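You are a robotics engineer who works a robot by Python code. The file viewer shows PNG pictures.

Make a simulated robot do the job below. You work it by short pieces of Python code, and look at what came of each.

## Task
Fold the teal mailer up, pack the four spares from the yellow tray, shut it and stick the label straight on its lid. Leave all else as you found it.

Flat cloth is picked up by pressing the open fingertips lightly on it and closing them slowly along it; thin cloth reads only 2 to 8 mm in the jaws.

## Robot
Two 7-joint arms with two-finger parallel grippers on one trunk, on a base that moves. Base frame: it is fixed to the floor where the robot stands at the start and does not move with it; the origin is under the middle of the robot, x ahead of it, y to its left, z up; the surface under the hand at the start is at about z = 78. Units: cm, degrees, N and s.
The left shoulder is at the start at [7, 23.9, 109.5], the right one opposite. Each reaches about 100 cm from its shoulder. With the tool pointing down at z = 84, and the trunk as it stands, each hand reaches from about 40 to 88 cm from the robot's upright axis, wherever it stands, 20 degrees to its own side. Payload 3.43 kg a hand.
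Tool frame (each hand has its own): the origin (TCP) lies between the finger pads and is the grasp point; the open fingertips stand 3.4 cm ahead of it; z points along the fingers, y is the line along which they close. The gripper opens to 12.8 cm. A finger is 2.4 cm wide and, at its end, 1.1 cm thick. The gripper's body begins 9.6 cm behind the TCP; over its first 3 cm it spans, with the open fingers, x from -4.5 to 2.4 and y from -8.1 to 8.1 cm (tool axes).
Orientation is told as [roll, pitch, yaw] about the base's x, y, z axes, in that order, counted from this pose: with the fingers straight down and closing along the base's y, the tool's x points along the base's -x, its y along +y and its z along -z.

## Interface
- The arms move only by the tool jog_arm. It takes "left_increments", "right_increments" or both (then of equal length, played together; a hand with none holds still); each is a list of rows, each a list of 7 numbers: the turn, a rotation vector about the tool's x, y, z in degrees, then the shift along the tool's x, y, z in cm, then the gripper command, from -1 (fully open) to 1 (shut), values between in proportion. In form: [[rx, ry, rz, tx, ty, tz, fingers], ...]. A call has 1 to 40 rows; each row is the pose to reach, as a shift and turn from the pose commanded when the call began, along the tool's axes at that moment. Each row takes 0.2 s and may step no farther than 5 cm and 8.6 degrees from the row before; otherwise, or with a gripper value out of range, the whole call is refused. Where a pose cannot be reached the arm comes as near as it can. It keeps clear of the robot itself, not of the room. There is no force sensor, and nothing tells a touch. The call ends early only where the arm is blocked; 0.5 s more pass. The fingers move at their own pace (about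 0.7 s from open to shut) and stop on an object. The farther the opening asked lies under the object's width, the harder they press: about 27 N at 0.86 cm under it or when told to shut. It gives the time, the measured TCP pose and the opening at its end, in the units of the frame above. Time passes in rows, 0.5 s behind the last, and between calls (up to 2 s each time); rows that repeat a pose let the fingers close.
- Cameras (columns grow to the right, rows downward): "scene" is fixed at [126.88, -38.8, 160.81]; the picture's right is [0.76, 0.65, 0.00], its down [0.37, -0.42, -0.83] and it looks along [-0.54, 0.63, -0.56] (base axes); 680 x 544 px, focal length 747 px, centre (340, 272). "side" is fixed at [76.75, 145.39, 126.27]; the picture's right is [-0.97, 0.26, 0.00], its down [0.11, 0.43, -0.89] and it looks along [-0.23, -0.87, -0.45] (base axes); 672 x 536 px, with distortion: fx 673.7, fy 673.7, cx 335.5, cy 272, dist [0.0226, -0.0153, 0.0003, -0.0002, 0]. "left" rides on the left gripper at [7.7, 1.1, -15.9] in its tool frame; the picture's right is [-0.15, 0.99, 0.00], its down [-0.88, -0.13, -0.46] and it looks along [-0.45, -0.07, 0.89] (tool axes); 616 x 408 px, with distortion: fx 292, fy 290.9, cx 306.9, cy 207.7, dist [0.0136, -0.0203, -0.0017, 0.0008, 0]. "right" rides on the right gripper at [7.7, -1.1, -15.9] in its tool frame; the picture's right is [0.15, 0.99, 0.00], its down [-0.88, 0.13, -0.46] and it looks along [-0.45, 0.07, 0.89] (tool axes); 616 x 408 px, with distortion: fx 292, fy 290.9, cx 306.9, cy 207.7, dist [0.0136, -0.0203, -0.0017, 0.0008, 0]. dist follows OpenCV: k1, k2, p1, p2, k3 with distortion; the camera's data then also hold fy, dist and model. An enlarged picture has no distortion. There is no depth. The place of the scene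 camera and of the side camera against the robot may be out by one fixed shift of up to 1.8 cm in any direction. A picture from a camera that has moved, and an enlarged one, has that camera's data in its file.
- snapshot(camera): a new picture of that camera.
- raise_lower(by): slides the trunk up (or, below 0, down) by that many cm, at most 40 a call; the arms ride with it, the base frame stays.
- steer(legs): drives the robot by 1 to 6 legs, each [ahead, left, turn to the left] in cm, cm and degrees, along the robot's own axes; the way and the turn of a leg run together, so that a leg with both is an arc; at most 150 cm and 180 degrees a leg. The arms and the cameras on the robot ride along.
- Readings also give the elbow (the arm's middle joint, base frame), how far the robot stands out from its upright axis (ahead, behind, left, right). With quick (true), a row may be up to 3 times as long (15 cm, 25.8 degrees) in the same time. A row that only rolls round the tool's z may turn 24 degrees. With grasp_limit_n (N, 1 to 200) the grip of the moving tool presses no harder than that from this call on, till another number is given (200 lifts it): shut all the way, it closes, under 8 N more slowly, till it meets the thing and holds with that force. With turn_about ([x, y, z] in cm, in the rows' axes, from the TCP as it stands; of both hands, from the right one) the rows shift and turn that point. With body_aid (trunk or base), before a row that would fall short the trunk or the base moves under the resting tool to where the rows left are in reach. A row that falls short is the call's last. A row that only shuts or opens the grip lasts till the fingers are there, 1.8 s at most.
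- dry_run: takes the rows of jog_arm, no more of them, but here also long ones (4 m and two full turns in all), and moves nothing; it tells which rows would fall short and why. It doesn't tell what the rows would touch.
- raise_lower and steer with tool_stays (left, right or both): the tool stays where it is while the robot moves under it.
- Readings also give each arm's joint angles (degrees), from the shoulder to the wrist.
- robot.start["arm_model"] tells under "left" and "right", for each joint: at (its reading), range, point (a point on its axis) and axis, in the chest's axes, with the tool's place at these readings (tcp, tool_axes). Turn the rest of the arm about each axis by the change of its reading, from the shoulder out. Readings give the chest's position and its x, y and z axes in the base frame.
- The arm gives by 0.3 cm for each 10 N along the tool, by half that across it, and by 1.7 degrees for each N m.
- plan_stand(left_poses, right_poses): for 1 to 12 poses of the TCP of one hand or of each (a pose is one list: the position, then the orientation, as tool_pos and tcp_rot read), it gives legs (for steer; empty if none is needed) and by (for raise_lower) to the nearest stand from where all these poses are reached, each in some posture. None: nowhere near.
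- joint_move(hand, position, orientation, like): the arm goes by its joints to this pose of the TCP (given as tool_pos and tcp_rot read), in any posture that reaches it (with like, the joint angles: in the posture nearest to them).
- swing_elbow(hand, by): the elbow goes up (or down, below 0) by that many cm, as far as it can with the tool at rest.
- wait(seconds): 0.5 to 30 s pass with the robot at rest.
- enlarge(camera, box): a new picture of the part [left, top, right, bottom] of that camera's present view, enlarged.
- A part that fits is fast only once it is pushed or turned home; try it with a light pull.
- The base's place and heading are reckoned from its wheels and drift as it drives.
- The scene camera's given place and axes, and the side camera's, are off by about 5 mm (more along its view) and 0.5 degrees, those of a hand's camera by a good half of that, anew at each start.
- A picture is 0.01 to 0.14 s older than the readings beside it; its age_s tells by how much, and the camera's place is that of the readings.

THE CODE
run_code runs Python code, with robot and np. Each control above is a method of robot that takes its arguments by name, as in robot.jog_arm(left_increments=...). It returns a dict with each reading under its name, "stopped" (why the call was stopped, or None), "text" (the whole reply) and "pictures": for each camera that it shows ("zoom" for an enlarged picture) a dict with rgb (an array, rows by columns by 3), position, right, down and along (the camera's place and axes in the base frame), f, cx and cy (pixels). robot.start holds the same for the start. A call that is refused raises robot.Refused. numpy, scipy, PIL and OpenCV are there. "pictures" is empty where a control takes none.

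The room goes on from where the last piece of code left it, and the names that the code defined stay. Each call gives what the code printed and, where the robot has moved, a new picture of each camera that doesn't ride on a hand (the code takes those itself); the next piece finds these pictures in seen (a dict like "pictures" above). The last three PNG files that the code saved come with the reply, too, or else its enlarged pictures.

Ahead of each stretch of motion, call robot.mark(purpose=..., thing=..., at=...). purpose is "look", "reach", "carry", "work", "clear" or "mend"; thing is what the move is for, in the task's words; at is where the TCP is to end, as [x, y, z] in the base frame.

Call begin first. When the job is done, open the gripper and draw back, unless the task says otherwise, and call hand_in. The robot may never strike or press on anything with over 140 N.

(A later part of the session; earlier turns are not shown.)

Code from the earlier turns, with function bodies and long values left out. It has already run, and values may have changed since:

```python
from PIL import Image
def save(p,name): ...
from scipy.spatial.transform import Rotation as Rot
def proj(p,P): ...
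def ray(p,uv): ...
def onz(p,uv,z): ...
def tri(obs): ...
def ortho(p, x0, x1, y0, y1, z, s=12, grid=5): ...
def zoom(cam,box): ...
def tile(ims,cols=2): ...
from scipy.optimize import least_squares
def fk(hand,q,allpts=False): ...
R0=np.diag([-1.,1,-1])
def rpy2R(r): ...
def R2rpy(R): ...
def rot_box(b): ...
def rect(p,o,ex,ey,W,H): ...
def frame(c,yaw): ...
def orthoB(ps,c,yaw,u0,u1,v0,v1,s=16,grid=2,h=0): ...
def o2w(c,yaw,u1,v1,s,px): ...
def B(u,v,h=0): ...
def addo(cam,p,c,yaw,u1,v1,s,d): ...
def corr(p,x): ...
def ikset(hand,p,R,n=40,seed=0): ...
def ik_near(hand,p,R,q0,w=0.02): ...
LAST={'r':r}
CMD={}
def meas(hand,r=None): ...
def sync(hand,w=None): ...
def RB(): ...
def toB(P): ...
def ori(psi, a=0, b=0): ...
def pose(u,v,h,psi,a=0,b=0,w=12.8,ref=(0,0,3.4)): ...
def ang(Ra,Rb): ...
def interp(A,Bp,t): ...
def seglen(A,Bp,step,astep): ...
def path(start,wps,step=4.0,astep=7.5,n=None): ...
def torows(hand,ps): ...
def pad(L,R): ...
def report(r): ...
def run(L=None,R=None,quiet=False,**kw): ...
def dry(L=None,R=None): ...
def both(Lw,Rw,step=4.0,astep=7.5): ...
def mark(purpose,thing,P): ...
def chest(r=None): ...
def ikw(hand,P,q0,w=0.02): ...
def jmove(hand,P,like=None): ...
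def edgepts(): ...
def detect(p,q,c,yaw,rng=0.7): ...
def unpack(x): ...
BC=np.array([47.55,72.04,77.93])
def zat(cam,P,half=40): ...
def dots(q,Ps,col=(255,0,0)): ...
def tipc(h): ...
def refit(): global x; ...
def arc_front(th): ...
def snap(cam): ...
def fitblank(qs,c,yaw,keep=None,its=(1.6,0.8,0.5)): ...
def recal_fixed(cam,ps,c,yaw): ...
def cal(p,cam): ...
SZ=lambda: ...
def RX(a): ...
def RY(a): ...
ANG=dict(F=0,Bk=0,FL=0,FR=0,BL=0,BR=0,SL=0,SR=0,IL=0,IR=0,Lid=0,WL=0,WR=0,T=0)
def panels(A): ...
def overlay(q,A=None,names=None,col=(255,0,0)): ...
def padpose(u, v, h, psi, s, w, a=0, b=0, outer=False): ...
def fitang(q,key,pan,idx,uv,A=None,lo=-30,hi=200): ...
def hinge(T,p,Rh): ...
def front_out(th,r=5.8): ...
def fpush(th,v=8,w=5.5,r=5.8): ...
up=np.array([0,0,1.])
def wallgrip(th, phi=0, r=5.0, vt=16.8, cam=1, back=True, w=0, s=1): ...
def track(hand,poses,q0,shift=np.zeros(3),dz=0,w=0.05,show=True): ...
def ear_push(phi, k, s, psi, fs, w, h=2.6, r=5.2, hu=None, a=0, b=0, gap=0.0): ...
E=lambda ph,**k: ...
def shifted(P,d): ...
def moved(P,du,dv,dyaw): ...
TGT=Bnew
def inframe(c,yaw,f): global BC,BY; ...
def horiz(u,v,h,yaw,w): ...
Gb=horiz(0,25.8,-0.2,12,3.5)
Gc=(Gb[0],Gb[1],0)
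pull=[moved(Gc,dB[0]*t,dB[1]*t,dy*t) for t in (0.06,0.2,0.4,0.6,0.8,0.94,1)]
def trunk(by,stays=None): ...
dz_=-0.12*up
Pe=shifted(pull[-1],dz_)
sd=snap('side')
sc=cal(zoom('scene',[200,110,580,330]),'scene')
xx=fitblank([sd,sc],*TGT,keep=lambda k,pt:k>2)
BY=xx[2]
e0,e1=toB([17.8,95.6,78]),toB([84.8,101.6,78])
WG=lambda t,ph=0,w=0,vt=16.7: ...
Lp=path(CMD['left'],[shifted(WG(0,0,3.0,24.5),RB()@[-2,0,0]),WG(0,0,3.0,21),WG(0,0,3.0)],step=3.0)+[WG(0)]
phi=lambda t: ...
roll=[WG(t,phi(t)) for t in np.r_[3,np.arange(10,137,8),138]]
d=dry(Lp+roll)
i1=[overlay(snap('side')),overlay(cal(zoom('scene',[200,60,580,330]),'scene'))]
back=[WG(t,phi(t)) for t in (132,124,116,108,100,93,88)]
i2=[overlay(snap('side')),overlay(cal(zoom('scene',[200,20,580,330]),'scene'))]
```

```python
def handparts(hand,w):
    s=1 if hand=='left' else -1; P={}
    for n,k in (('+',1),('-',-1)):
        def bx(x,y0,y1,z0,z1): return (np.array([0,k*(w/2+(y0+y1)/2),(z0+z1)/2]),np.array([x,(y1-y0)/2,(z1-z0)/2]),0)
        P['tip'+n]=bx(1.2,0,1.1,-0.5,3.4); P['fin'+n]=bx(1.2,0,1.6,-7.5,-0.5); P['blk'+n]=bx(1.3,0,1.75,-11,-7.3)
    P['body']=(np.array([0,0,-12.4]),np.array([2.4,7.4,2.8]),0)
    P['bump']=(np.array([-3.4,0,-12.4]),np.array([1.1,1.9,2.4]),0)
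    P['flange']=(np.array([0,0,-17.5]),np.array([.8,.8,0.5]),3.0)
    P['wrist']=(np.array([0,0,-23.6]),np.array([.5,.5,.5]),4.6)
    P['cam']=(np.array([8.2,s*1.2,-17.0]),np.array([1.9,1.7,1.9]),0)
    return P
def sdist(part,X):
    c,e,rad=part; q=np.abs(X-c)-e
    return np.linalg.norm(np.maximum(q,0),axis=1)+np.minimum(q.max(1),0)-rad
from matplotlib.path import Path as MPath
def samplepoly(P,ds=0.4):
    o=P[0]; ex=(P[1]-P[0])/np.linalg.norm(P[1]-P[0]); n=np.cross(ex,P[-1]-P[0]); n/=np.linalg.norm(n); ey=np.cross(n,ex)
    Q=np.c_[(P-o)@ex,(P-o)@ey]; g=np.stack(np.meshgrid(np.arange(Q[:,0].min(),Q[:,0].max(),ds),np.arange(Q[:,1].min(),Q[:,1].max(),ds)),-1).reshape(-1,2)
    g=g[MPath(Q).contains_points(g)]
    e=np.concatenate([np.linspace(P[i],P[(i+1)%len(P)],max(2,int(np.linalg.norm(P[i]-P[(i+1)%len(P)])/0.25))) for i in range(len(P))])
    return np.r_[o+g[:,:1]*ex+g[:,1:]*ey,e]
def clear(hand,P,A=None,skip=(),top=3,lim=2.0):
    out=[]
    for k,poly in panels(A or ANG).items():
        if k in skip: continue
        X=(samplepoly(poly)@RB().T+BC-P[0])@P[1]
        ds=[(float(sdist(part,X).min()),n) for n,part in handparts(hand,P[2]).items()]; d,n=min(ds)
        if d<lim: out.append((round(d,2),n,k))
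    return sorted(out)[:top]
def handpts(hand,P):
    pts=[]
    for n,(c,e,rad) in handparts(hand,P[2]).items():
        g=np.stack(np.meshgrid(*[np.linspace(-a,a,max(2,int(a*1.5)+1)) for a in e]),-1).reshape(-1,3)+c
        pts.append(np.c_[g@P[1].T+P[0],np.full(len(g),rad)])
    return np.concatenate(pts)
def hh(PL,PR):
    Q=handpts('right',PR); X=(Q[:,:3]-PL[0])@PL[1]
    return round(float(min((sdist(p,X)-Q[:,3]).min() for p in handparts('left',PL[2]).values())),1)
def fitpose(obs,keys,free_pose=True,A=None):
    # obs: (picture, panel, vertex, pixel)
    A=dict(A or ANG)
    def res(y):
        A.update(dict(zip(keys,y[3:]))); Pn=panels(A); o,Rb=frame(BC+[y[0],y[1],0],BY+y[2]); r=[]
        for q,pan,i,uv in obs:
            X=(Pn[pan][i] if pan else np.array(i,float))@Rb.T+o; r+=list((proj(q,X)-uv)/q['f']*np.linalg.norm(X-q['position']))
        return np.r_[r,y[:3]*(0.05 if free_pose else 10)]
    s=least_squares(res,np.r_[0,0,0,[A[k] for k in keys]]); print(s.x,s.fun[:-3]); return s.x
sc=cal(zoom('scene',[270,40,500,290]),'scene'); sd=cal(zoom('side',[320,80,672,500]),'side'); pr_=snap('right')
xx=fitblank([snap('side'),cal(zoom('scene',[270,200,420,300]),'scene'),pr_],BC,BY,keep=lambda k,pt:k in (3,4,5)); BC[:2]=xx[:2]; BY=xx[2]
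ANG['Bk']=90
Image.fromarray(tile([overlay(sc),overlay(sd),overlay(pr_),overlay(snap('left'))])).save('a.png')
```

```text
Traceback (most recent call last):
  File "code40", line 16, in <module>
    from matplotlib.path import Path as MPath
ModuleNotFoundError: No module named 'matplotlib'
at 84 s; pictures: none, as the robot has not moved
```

```python
def samplepoly(P,ds=0.4):
    o=P[0]; ex=(P[1]-P[0])/np.linalg.norm(P[1]-P[0]); n=np.cross(ex,P[-1]-P[0]); n/=np.linalg.norm(n); ey=np.cross(n,ex)
    Q=np.c_[(P-o)@ex,(P-o)@ey]; g=np.stack(np.meshgrid(np.arange(Q[:,0].min(),Q[:,0].max(),ds),np.arange(Q[:,1].min(),Q[:,1].max(),ds)),-1).reshape(-1,2)
    m=np.ones(len(g),bool)
    for i in range(len(Q)):
        d=Q[(i+1)%len(Q)]-Q[i]; m&=(d[0]*(g[:,1]-Q[i,1])-d[1]*(g[:,0]-Q[i,0]))>=-1e-6
    g=g[m]
    e=np.concatenate([np.linspace(P[i],P[(i+1)%len(P)],max(2,int(np.linalg.norm(P[i]-P[(i+1)%len(P)])/0.25))) for i in range(len(P))])
    return np.r_[o+g[:,:1]*ex+g[:,1:]*ey,e]
def clear(hand,P,A=None,skip=(),top=3,lim=2.0):
    out=[]
    for k,poly in panels(A or ANG).items():
        if k in skip: continue
        X=(samplepoly(poly)@RB().T+BC-P[0])@P[1]
        ds=[(float(sdist(part,X).min()),n) for n,part in handparts(hand,P[2]).items()]; d,n=min(ds)
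        if d<lim: out.append((round(d,2),n,k))
    return sorted(out)[:top]
def handpts(hand,P):
    pts=[]
    for n,(c,e,rad) in handparts(hand,P[2]).items():
        g=np.stack(np.meshgrid(*[np.linspace(-a,a,max(2,int(a*1.5)+1)) for a in e]),-1).reshape(-1,3)+c
        pts.append(np.c_[g@P[1].T+P[0],np.full(len(g),rad)])
    return np.concatenate(pts)
def hh(PL,PR):
    Q=handpts('right',PR); X=(Q[:,:3]-PL[0])@PL[1]
    return round(float(min((sdist(p,X)-Q[:,3]).min() for p in handparts('left',PL[2]).values())),1)
def fitpose(obs,keys,free_pose=True,A=None):
    A=dict(A or ANG)
    def res(y):
        A.update(dict(zip(keys,y[3:]))); Pn=panels(A); o,Rb=frame(BC+[y[0],y[1],0],BY+y[2]); r=[]
        for q,pan,i,uv in obs:
            X=(Pn[pan][i] if pan else np.array(i,float))@Rb.T+o; r+=list((proj(q,X)-uv)/q['f']*np.linalg.norm(X-q['position']))
        return np.r_[r,y[:3]*(0.05 if free_pose else 10)]
    s=least_squares(res,np.r_[0,0,0,[A[k] for k in keys]]); print(s.x,s.fun[:-3]); return s.x
sc=cal(zoom('scene',[270,40,500,290]),'scene'); sd=cal(zoom('side',[320,80,672,500]),'side'); pr_=snap('right')
xx=fitblank([snap('side'),cal(zoom('scene',[270,200,420,300]),'scene'),pr_],BC,BY,keep=lambda k,pt:k in (3,4,5)); BC[:2]=xx[:2]; BY=xx[2]
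ANG['Bk']=90
Image.fromarray(tile([overlay(sc),overlay(sd),overlay(pr_),overlay(snap('left'))])).save('a.png')
```

```text
fit [38.54 79.48 15.33] 50 0.028
at 84 s; pictures: a.png
```

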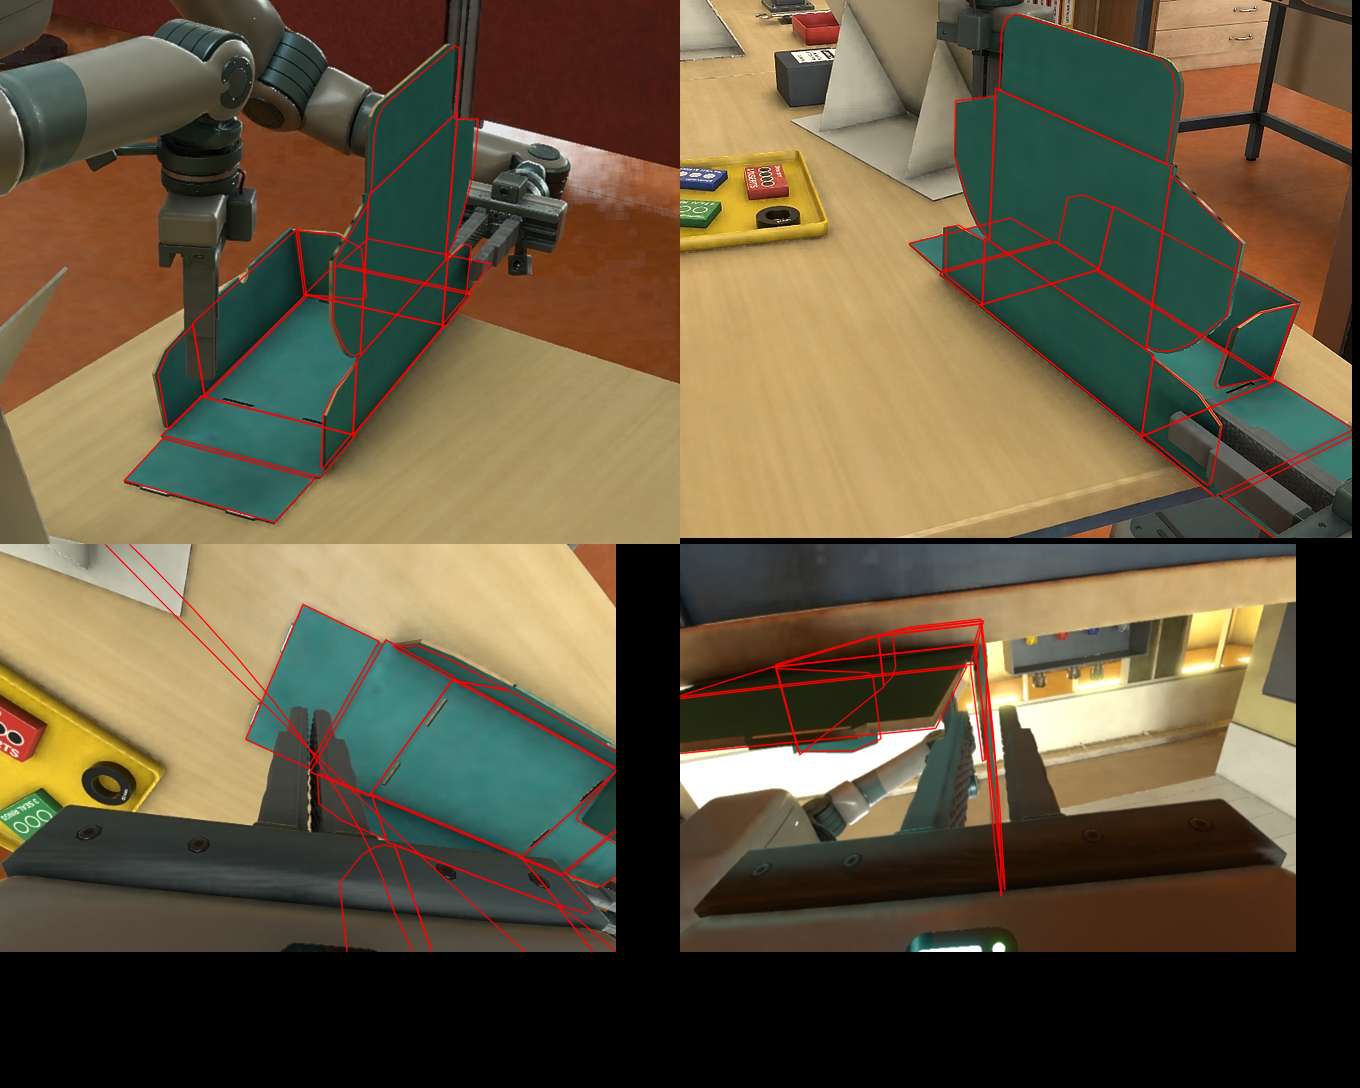

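```python
def RZ(a): return Rot.from_euler('z',a,degrees=True).as_matrix()
def ear_turn(phi,k,s,b,w,h=3.0,r=5.0,yawmax=90,psi0=-90,hu=None,gap=0):
    t=np.radians(phi); e=np.array([-k*np.sin(t),s*np.cos(t),0]); n=np.array([k*np.cos(t),s*np.sin(t),0])
    Rl=RZ(k*s*min(phi,yawmax))@RX(-s*b)@RZ(psi0)@R0
    nt=Rl.T@n; fs=np.sign(nt[1])
    # the pad-side corners of the pushing fingertip; the foremost one lies on the ear
    cs=np.array([[dx,fs*w/2,zz] for dx in (-1.2,1.2) for zz in (3.4,)]); ref=np.array([0,fs*w/2,3.4])
    sup=max(-(cs-ref)@nt)
    c=np.array([k*8.2 if hu is None else hu,s*12.35,h])+r*e+(0.15+sup+gap)*n
    R=RB()@Rl; return (B(*c)-R@ref,R,w)
HOLD_R=pose(-2.5,-11.5,-0.85,0,w=12.8)
Rp=path(CMD['right'],[pose(-2.5,-14,4,3,w=12.8),pose(-2.5,-11.5,0.6,0,w=12.8)],step=3.5)+[pose(-2.5,-11.5,-0.2,0,w=12.8),HOLD_R]
sched=[(-8,80,2,4.6),(-3,72.5,2,4.2),(2,66,2,3.8),(8,60,2,3.4),(14,54.5,2,3.1),(20.5,49.5,2,3),(27,44.5,2,3),(34,40,2,3),(41,35.5,2,3),(48,31.5,2,3),(55.5,28,2.2,3),(63,24.5,2.4,3),(70.5,21.5,2.6,3),(78,19,3,3),(86,17,3.3,3),(100,15,4,3),(115,15,4.5,3),(128,15,4.8,3),(137,15,5,3),(141,15,5,3)]
Lp=[ear_turn(ph,1,1,b,w,h,r=4.6 if ph<10 else 4.9) for ph,b,w,h in sched]
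ANG['BL']=0
for P,s_ in zip(Lp,sched): print(s_[0],clear('left',P,dict(ANG,BL=max(0,s_[0]))),hh(P,HOLD_R))
print([clear('right',P) for P in Rp])
Lp=path(CMD['left'],[Lp[0]])+Lp[1:]
print(max(ang(a[1],b[1]) for a,b in zip(Lp,Lp[1:])))
track('left',Lp[::4],LAST['r']['left_joint angles']); track('right',Rp[::3],LAST['r']['right_joint angles'])
d=dry([CMD['left']]*len(Rp)+Lp,Rp)
```

```text
-8 [(0.57, 'tip-', 'BL')] 21.8
-3 [(0.6, 'tip+', 'BL')] 21.3
2 [(0.37, 'tip+', 'BL')] 20.9
8 [(0.37, 'tip+', 'BL')] 20.3
14 [(0.37, 'tip+', 'BL')] 20.0
20.5 [(0.37, 'tip+', 'BL')] 19.4
27 [(0.36, 'tip+', 'BL')] 18.8
34 [(0.36, 'tip+', 'BL')] 18.2
41 [(0.36, 'tip+', 'BL')] 17.5
48 [(0.35, 'fin+', 'BL')] 16.1
55.5 [(0.35, 'tip+', 'BL')] 14.0
63 [(0.34, 'fin+', 'BL'), (1.04, 'fin-', 'FL')] 12.1
70.5 [(0.34, 'tip+', 'BL'), (1.14, 'fin-', 'FL')] 10.4
78 [(0.33, 'fin+', 'BL'), (1.79, 'fin-', 'FL')] 9.0
86 [(0.32, 'tip+', 'BL')] 7.7
100 [(0.34, 'tip+', 'BL')] 6.0
115 [(0.35, 'tip+', 'BL')] 4.8
128 [(0.3, 'tip+', 'BL')] 3.9
137 [(0.3, 'tip+', 'BL')] 3.2
141 [(0.32, 'tip+', 'BL')] 3.0
[[], [], [], [], [], [(0.6, 'tip+', 'base'), (0.6, 'tip-', 'SR')], [(-0.2, 'tip+', 'base'), (-0.2, 'tip-', 'SR')], [(-0.55, 'tip+', 'base'), (-0.45, 'tip-', 'SR')]]
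9.011897021137248
[ 14.  38. -10.  68. 124. -91. -98.] 0.0 [-23.  43.  15.]
[  3.  48. -10.  98. 104. -67. -74.] 0.0 [-29.  49.  18.]
[ -3.  48. -11. 125.  59. -65. -17.] 0.0 [-32.  50.  18.]
[ 20.  49. -41. 134.  37. -87.  39.] 0.0 [-22.  48.  20.]
[ 52.  45. -77. 129.  46. -94.  86.] 0.0 [-8. 43. 28.]
[ 65.  41. -91. 126.  49. -88.  94.] 0.0 [-4. 40. 32.]
[  85.   35. -102.  121. -101.   80. -114.] 0.0 [-10. -55.  43.]
[  81.   24. -105.  117. -106.   78.  -96.] 0.0 [ -6. -48.  40.]
[  76.   18. -106.  111. -111.   76.  -90.] 0.0 [ -5. -44.  36.]
every row is in reach
at 84 s; pictures: scene, side
```

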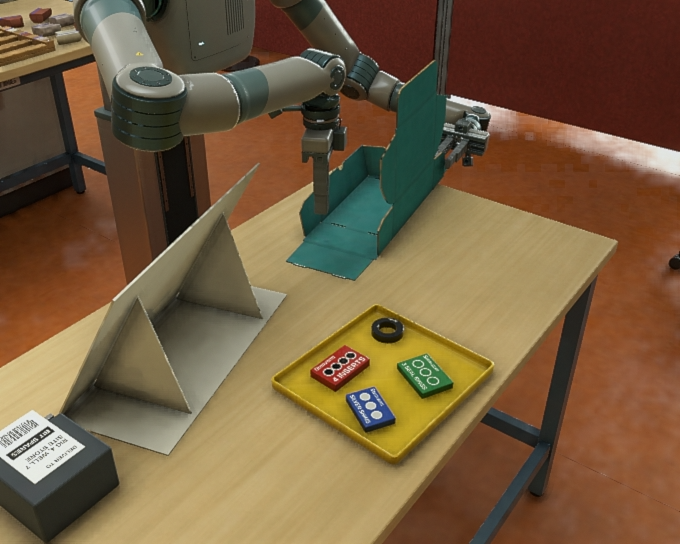

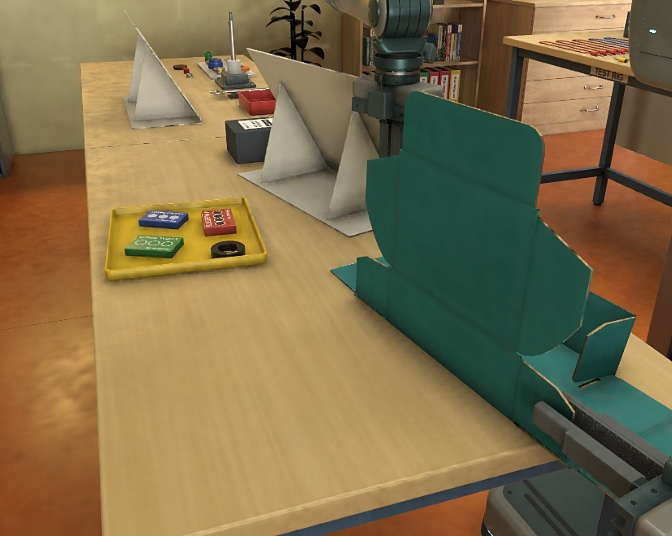

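```python
mark('reach','teal mailer floor',HOLD_R)
r=trunk(8,'both')
r=run(R=Rp)
Lp=path(CMD['left'],[Lp[0]]+Lp[1:16],astep=8.2,step=3)+Lp[16:]
print(len(Lp),max(ang(a[1],b[1]) for a,b in zip([CMD['left']]+Lp,Lp)))
d=dry(Lp)
```

```text
left tip [ 8.23 17.02  4.89] err [0.05 0.08 0.22] rot err [0.02 0.   0.1 ] w 2.0 q [16, 30, -8, 50, 121, -97, -110] elb [-22.  38.  20.]
right tip [ -1.36 -25.82  10.91] err [-0.27 -0.03 -0.09] rot err [ 0.03 -0.1   0.03] w 0.37 q [73, 39, -97, 118, -110, 81, -122] elb [-13. -57.  44.]
t 86.2 stopped None chest [-6.2, 63.32, 133.39]
left tip [ 8.2  16.92  4.93] err [ 0.02 -0.02  0.26] rot err [0.05 0.1  0.1 ] w 2.0 q [16, 30, -8, 50, 121, -97, -110] elb [-22.  38.  20.]
right tip [ -2.8  -11.4   -0.04] err [-0.28  0.1   0.81] rot err [-0.    0.2   0.07] w 12.76 q [61, 19, -99, 104, -122, 80, -97] elb [-10. -44.  34.]
t 88.3 stopped None chest [-6.42, 63.22, 133.39]
21 8.04590577617661
every row is in reach
at 88 s; pictures: scene, side
```

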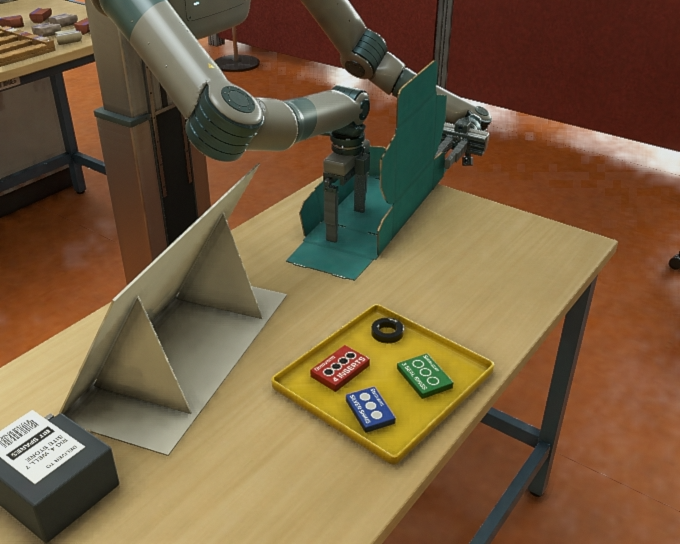

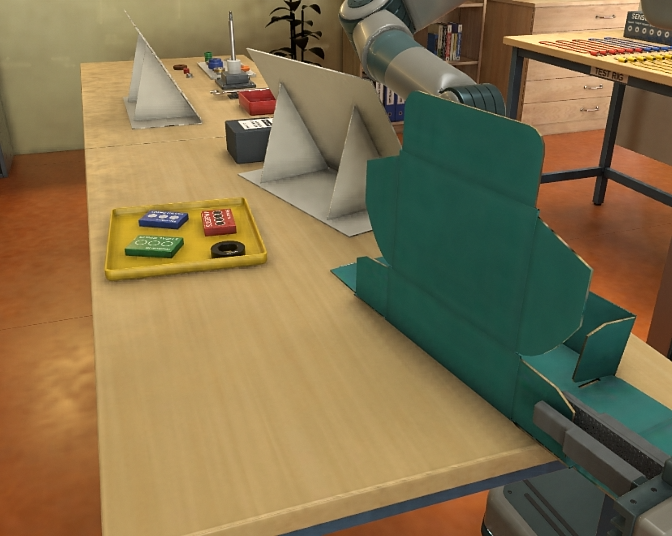

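```python
mark('work','teal mailer back left ear',Lp[-1])
r=run(Lp)
i1=[overlay(snap('left'),dict(ANG,BL=141),['Bk','BL','FL','base']),overlay(snap('right'),dict(ANG,BL=141),['Bk','BL','FL','base'])]
r=run([ear_turn(ph,1,1,15,w,3,r=4.9) for ph,w in ((130,5),(115,5),(98,5),(84,5))])
pl_=snap('left'); pr_=snap('right')
i2=[overlay(pl_,dict(ANG,BL=92),['Bk','BL','FL','base']),overlay(pr_,dict(ANG,BL=92),['Bk','BL','FL','base'])]
Image.fromarray(tile(i1+i2)).save('a.png')
sc=cal(zoom('scene',[270,40,500,290]),'scene'); sd=cal(zoom('side',[320,80,672,500]),'side')
Image.fromarray(tile([overlay(sc,dict(ANG,BL=92)),overlay(sd,dict(ANG,BL=92))])).save('b.png')
```

```text
left tip [4.05 6.63 3.13] err [-0.26 -0.08  0.13] rot err [ 0.19 -0.1  -0.08] w 5.05 q [9, 10, -23, 119, 5, -110, 32] elb [-28.  24.  14.]
right tip [ -2.79 -11.39  -0.04] err [-0.28  0.11  0.81] rot err [-0.    0.2   0.07] w 12.76 q [61, 19, -99, 104, -122, 80, -97] elb [ -9. -43.  35.]
t 92.8 stopped None chest [-6.34, 63.1, 133.46]
left tip [ 3.1  10.25  3.27] err [ 0.   -0.27  0.27] rot err [-0.02 -0.2   0.17] w 4.95 q [6, 15, -19, 123, 11, -109, 27] elb [-29.  28.  14.]
right tip [ -2.79 -11.39  -0.04] err [-0.28  0.11  0.81] rot err [-0.    0.2   0.07] w 12.76 q [61, 19, -99, 104, -122, 80, -97] elb [ -9. -43.  35.]
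t 94.9 stopped None chest [-6.34, 63.11, 133.46]
at 95 s; pictures: scene, side, a.png, b.png
```

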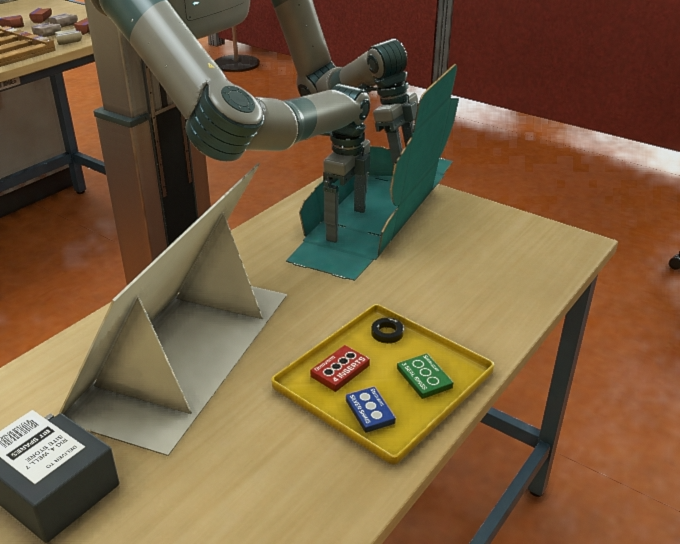

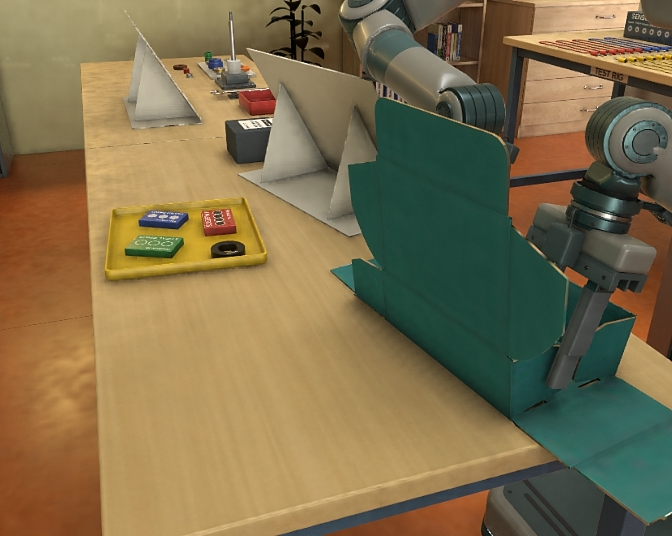

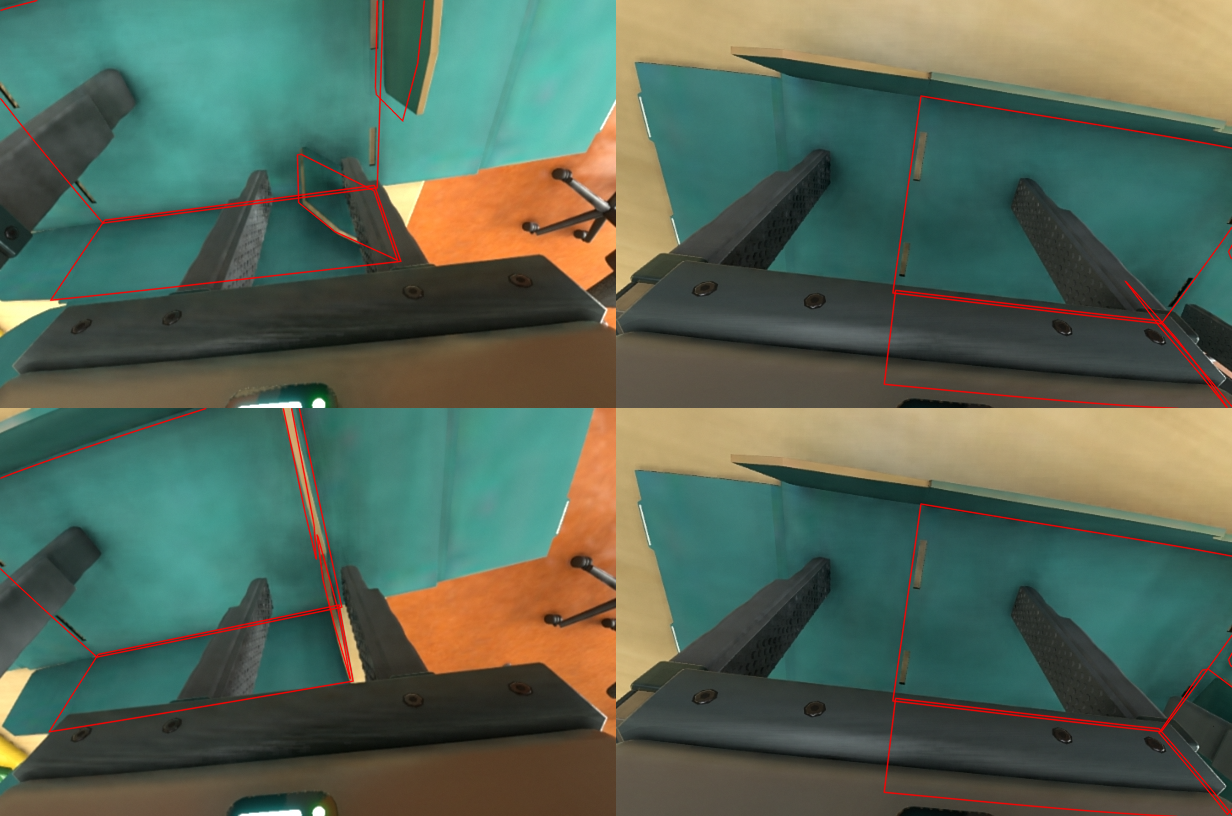

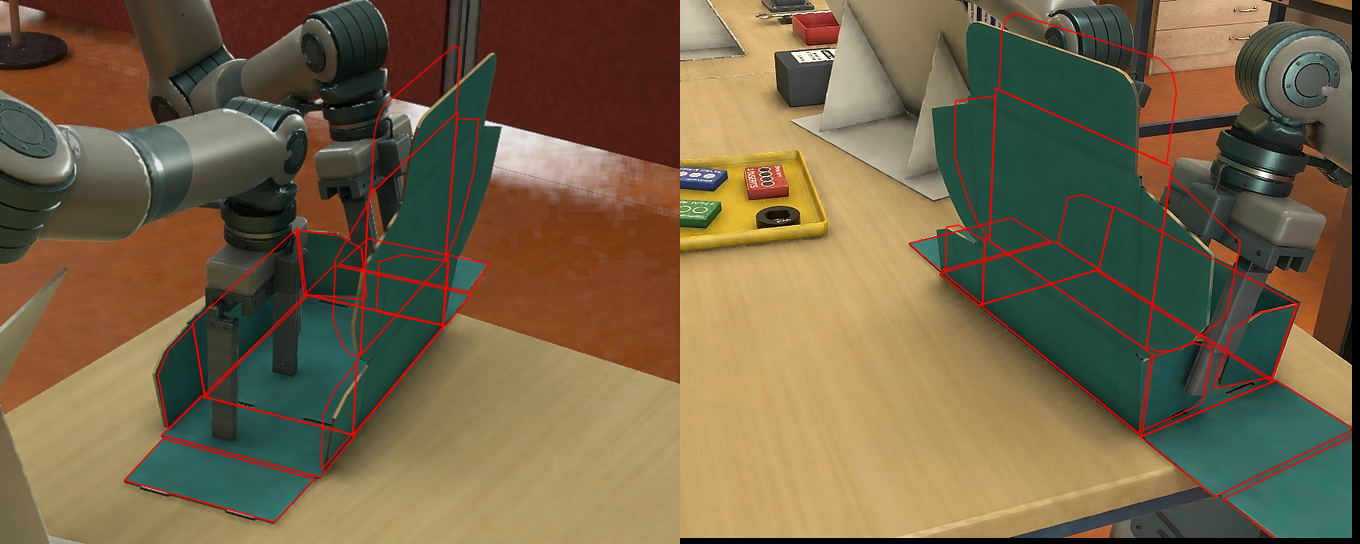

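```python
ANG.update(BL=91,Bk=83.5,Lid=-2)
SP=0.58
def flap_pt(sig,beta,r):
    d=lambda a:np.array([np.cos(np.radians(a)),np.sin(np.radians(a))])
    al=sig+beta; return np.array([12.55,-0.17])+8.25*d(sig)+SP*d(sig+beta/2)+r*d(al)+0.15*d(al-90)
def side_pose(s,vh,b,w,back,u=0,psi=0):
    # the inner finger's tip corner (back or pad side) at (v,h); hand leans outward by b
    k=-s*(1 if psi==0 else -1)
    return pose(u,s*vh[0],vh[1],psi,0,s*b,w,ref=(0,k*(w/2+(1.0 if back else 0)),3.4))
def lam(l,D): return np.array([12.55+D*np.cos(np.radians(l)),-0.17+D*np.sin(np.radians(l))])
def pinch_w(vh,b,vo):
    # opening that puts the outer pad at v=vo at the height of the spine (or of its tip, if higher)
    t=np.radians(b); return float(max(0,(vo-vh[0])*np.cos(t)-max(0,8.2-vh[1])*np.sin(t)))
s=1
P_start=side_pose(s,(27.2,-2.6),52,0,True)
ph1=[(side_pose(s,lam(l,D),b,0,True),dict(SL=max(0,l-10) if l>20 else max(0,l)*0.5,IL=25 if l>20 else max(0,l+5)*0.9)) for l,D,b in ((-3,14.7,52),(5,14.4,52),(15,14.1,50),(27,13.9,47),(40,13.8,42),(53,13.8,36),(66,13.8,30),(79,13.8,24),(91,13.8,20),(101,13.8,17))]
ph2=[(side_pose(s,flap_pt(90,be,5.6),b,w,True),dict(SL=90,IL=be)) for be,b,w in ((45,15,0),(60,14,0))]
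ph3=[(side_pose(s,flap_pt(90,be,5.6),b,w,True),dict(SL=90,IL=be)) for be,b,w in ((64,13,3.5),(68,12,6.5),(76,10,6.9))]
ph4=[]
for be,b,vo in ((90,7,14.0),(103,4,13.4),(116,2,13.1),(129,0,12.95),(142,0,12.9),(154,0,12.85),(165,0,12.8),(174,0,12.75)):
    vh=flap_pt(90,be,5.9); ph4.append((side_pose(s,vh,b,pinch_w(vh,b,vo),False),dict(SL=90,IL=be)))
P_end=pose(0,12.25,2.1,0,w=0)
for P,a in ph1+ph2+ph3+ph4: print(a,round(P[2],1),toB(P[0]+3.4*P[1][:,2]),clear('left',P,dict(ANG,**a),lim=1.2),hh(P,HOLD_R))
c0=CMD['left']
app=path(c0,[(c0[0]+6.3*up+RB()@[-1.5,0.7,0],c0[1],5),pose(0,20,9.5,0,-5,12,w=0),side_pose(s,(30.5,2.0),45,0,True),side_pose(s,(30.0,-1.0),52,0,True),P_start],step=4)
print([clear('left',P,lim=1.0) for P in app])
d=dry(app+[a[0] for a in ph1+ph2+ph3+ph4]+[P_end])
```

```text
{'SL': 0.0, 'IL': 1.8} 0 [-0.   27.85 -1.73] [(-0.42, 'tip-', 'IL')] 30.9
{'SL': 2.5, 'IL': 9.0} 0 [-0.   27.51  0.3 ] [(-0.51, 'tip-', 'IL')] 30.4
{'SL': 7.5, 'IL': 18.0} 0 [-0.   26.81  2.71] [(-0.54, 'tip-', 'IL')] 29.6
{'SL': 17, 'IL': 25} 0 [-0.   25.62  5.41] [(0.03, 'tip-', 'IL')] 28.4
{'SL': 30, 'IL': 25} 0 [-0.   23.86  8.03] [(0.06, 'tip-', 'IL')] 26.4
{'SL': 43, 'IL': 25} 0 [-0.   21.66 10.26] [(0.07, 'tip-', 'IL')] 24.1
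{'SL': 56, 'IL': 25} 0 [ 0.   19.03 11.94] [(0.08, 'tip-', 'IL')] 21.4
{'SL': 69, 'IL': 25} 0 [ 0.   16.1  12.97] [(0.09, 'tip-', 'IL')] 18.4
{'SL': 81, 'IL': 25} 0 [-0.   13.25 13.29] [(0.11, 'tip-', 'IL')] 15.6
{'SL': 91, 'IL': 25} 0 [ 0.   10.87 13.08] [(0.12, 'tip-', 'IL')] 13.2
{'SL': 90, 'IL': 45} 0 [ 0.    9.44 12.42] [(0.3, 'tip-', 'IL')] 11.8
{'SL': 90, 'IL': 60} 0 [ 0.    8.46 11.27] [(0.33, 'tip-', 'IL')] 10.7
{'SL': 90, 'IL': 64} 3.5 [ 0.    9.95 10.54] [(0.34, 'tip-', 'IL')] 10.5
{'SL': 90, 'IL': 68} 6.5 [ 0.   11.25  9.91] [(0.35, 'tip-', 'IL')] 10.4
{'SL': 90, 'IL': 76} 6.9 [ 0.   11.18  9.26] [(0.36, 'tip-', 'IL')] 10.0
{'SL': 90, 'IL': 90} 7.7 [ 0.   10.06  8.17] [(0.39, 'tip-', 'IL')] 8.5
{'SL': 90, 'IL': 103} 7.0 [0.   9.81 7.02] [(0.4, 'tip-', 'IL'), (0.93, 'tip+', 'SL')] 7.9
{'SL': 90, 'IL': 116} 6.3 [0.   9.85 5.83] [(0.41, 'tip-', 'IL'), (0.64, 'tip+', 'SL'), (0.97, 'tip+', 'BL')] 7.1
{'SL': 90, 'IL': 129} 5.6 [-0.   10.15  4.73] [(0.41, 'tip-', 'IL'), (0.57, 'tip+', 'SL'), (0.9, 'tip+', 'BL')] 6.8
{'SL': 90, 'IL': 142} 4.6 [-0.   10.58  3.71] [(0.42, 'tip-', 'IL'), (0.52, 'fin+', 'SL'), (0.85, 'tip+', 'BL')] 7.3
{'SL': 90, 'IL': 154} 3.6 [-0.   11.06  2.97] [(0.42, 'tip-', 'IL'), (0.47, 'fin+', 'SL'), (0.8, 'tip+', 'BL')] 7.4
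{'SL': 90, 'IL': 165} 2.5 [-0.   11.55  2.5 ] [(0.42, 'fin+', 'SL'), (0.43, 'tip-', 'IL'), (0.75, 'tip+', 'BL')] 7.7
{'SL': 90, 'IL': 174} 1.5 [-0.   11.98  2.26] [(0.37, 'tip+', 'SL'), (0.41, 'tip-', 'IL'), (0.7, 'tip+', 'BL')] 8.1
[[], [], [], [], [], [], [], [], [], [(0.88, 'tip-', 'IL')], [(0.66, 'tip-', 'IL')]]
every row is in reach
at 95 s; pictures: scene, side
```

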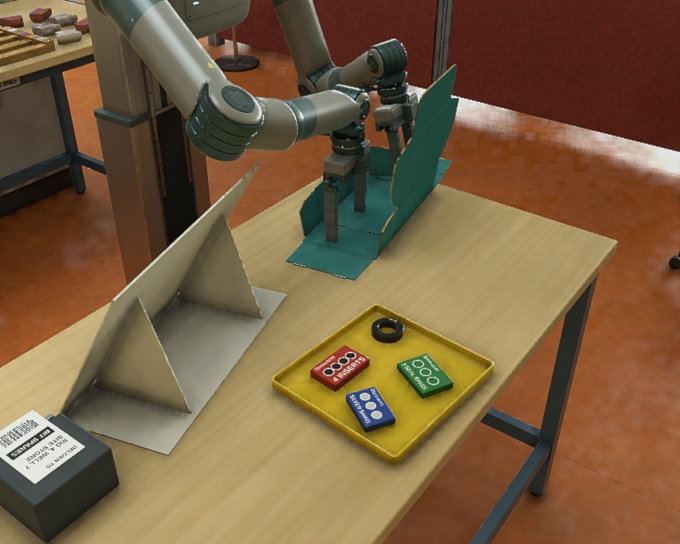

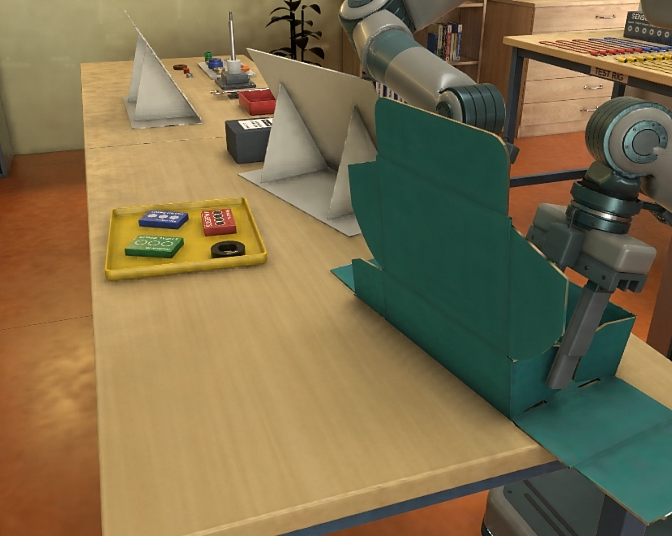

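```python
app=path(c0,[(c0[0]+6.3*up+RB()@[-1.5,0.7,0],c0[1],5),pose(0,20,9.5,0,-5,12,w=0),side_pose(s,(31.2,2.0),45,0,True),side_pose(s,(30.6,-1.4),52,0,True),P_start],step=4)
mark('work','teal mailer left side wall',ph2[-1][0])
r=run(app+[a[0] for a in ph1+ph2])
A_=dict(ANG,SL=90,IL=60); nm=['SL','IL','BL','FL','base']
def look(A_,nm,name='a.png',cams=('left','right'),ctr=(0,11,5)):
    ims=[overlay(snap(c),A_,nm) for c in cams]+[overlay(zat('side',B(*ctr),130),A_,nm),overlay(zat('scene',B(*ctr),75),A_,nm)]
    Image.fromarray(tile(ims)).save(name)
look(A_,nm)
```

```text
left tip [-0.13  8.84 11.16] err [-0.14  0.36 -0.11] rot err [ 0.4  -0.1   0.07] w 0.0 q [28, 40, -40, 125, 59, -100, 66] elb [-16.  43.  26.]
right tip [ -2.78 -11.38  -0.04] err [-0.27  0.12  0.81] rot err [-0.    0.2   0.07] w 12.76 q [61, 19, -99, 104, -122, 80, -97] elb [ -9. -43.  35.]
t 100.0 stopped None chest [-6.47, 63.26, 133.46]
at 100 s; pictures: scene, side, a.png
```

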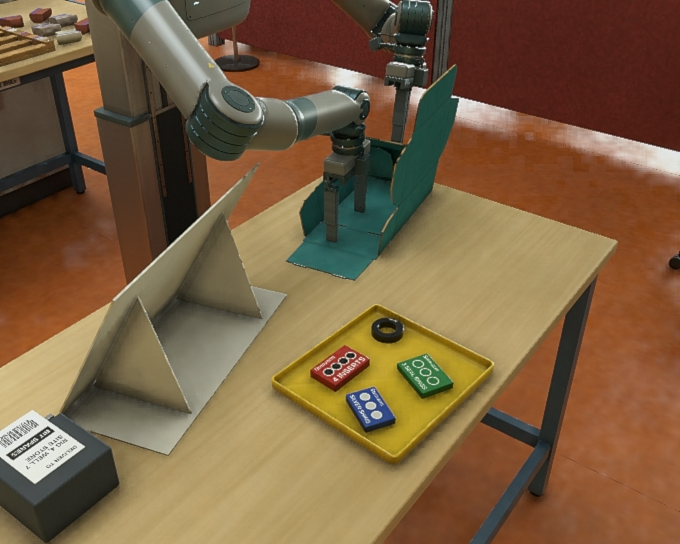

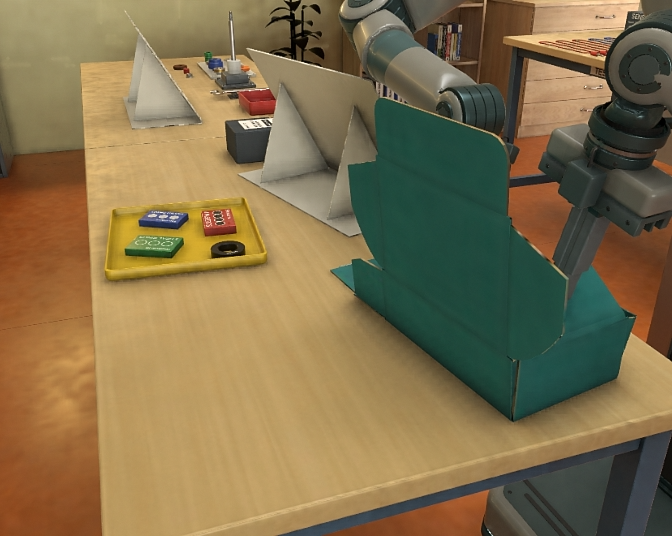

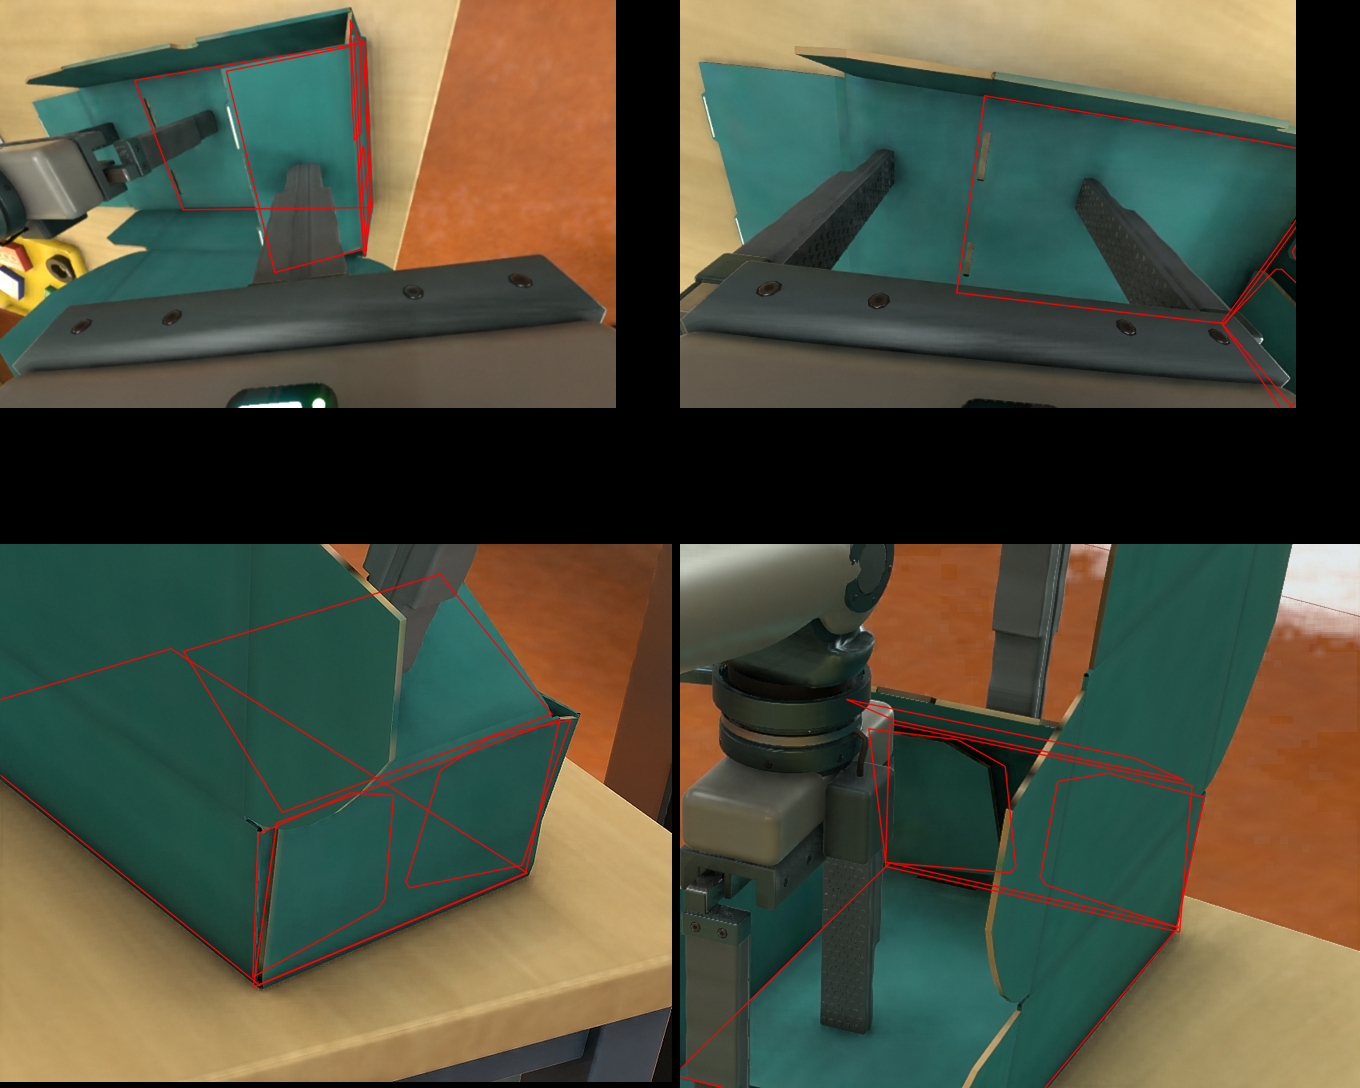

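```python
r=run([a[0] for a in ph3+ph4[:4]])
look(dict(ANG,SL=90,IL=129),nm)
```

```text
left tip [ 0.07 10.21  5.19] err [0.05 0.08 0.46] rot err [-0.3  -0.3   0.17] w 5.6 q [33, 38, -55, 120, 50, -103, 70] elb [-14.  41.  27.]
right tip [ -2.78 -11.37  -0.04] err [-0.27  0.13  0.81] rot err [-0.    0.2   0.07] w 12.76 q [61, 19, -99, 104, -122, 80, -97] elb [ -9. -43.  35.]
t 101.9 stopped None chest [-6.33, 63.18, 133.45]
at 102 s; pictures: scene, side, a.png
```

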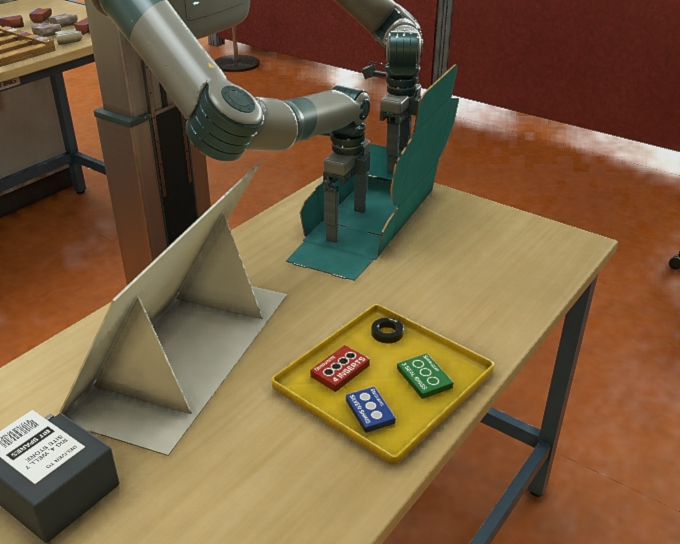

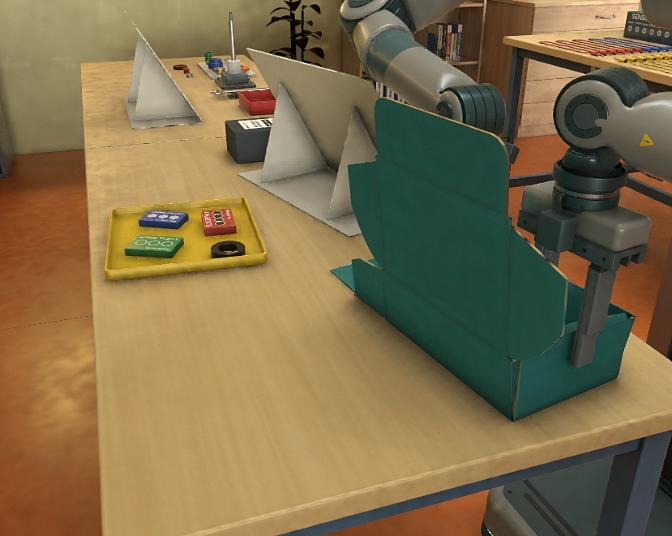

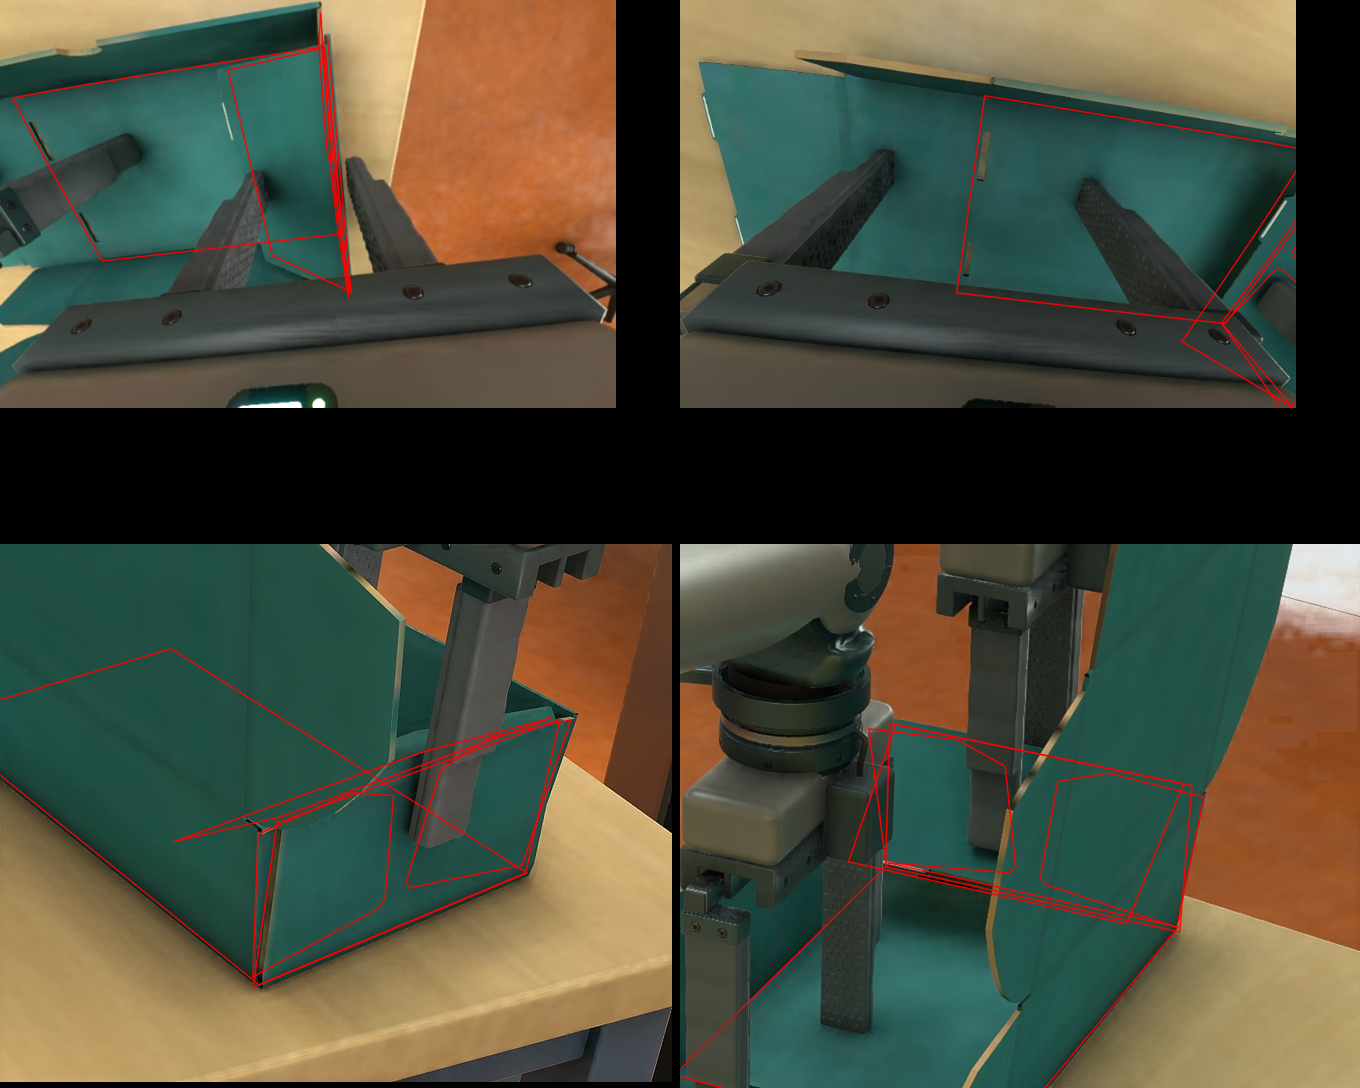

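```python
r=run([a[0] for a in ph4[4:]]+[P_end,P_end])
look(dict(ANG,SL=90,IL=180),nm)
z1=zat('left',B(0,12,3),110); z2=zat('right',B(0,12,2),70); z3=zat('scene',B(-2,12,2),35); z4=zat('side',B(0,12.5,4),90)
Image.fromarray(tile([z['rgb'] for z in (z1,z2,z3,z4)])).save('b.png')
```

```text
left tip [ 0.04 11.58  3.3 ] err [ 0.05 -0.61  1.2 ] rot err [-1.    0.1  -0.13] w 1.99 q [31, 40, -54, 118, 50, -99, 67] elb [-15.  42.  27.]
right tip [ -2.78 -11.36  -0.04] err [-0.27  0.14  0.81] rot err [-0.    0.1   0.07] w 12.76 q [61, 19, -99, 104, -122, 80, -97] elb [ -9. -43.  35.]
t 104.8 stopped None chest [-6.5, 62.87, 133.44]
at 106 s; pictures: scene, side, a.png, b.png
```

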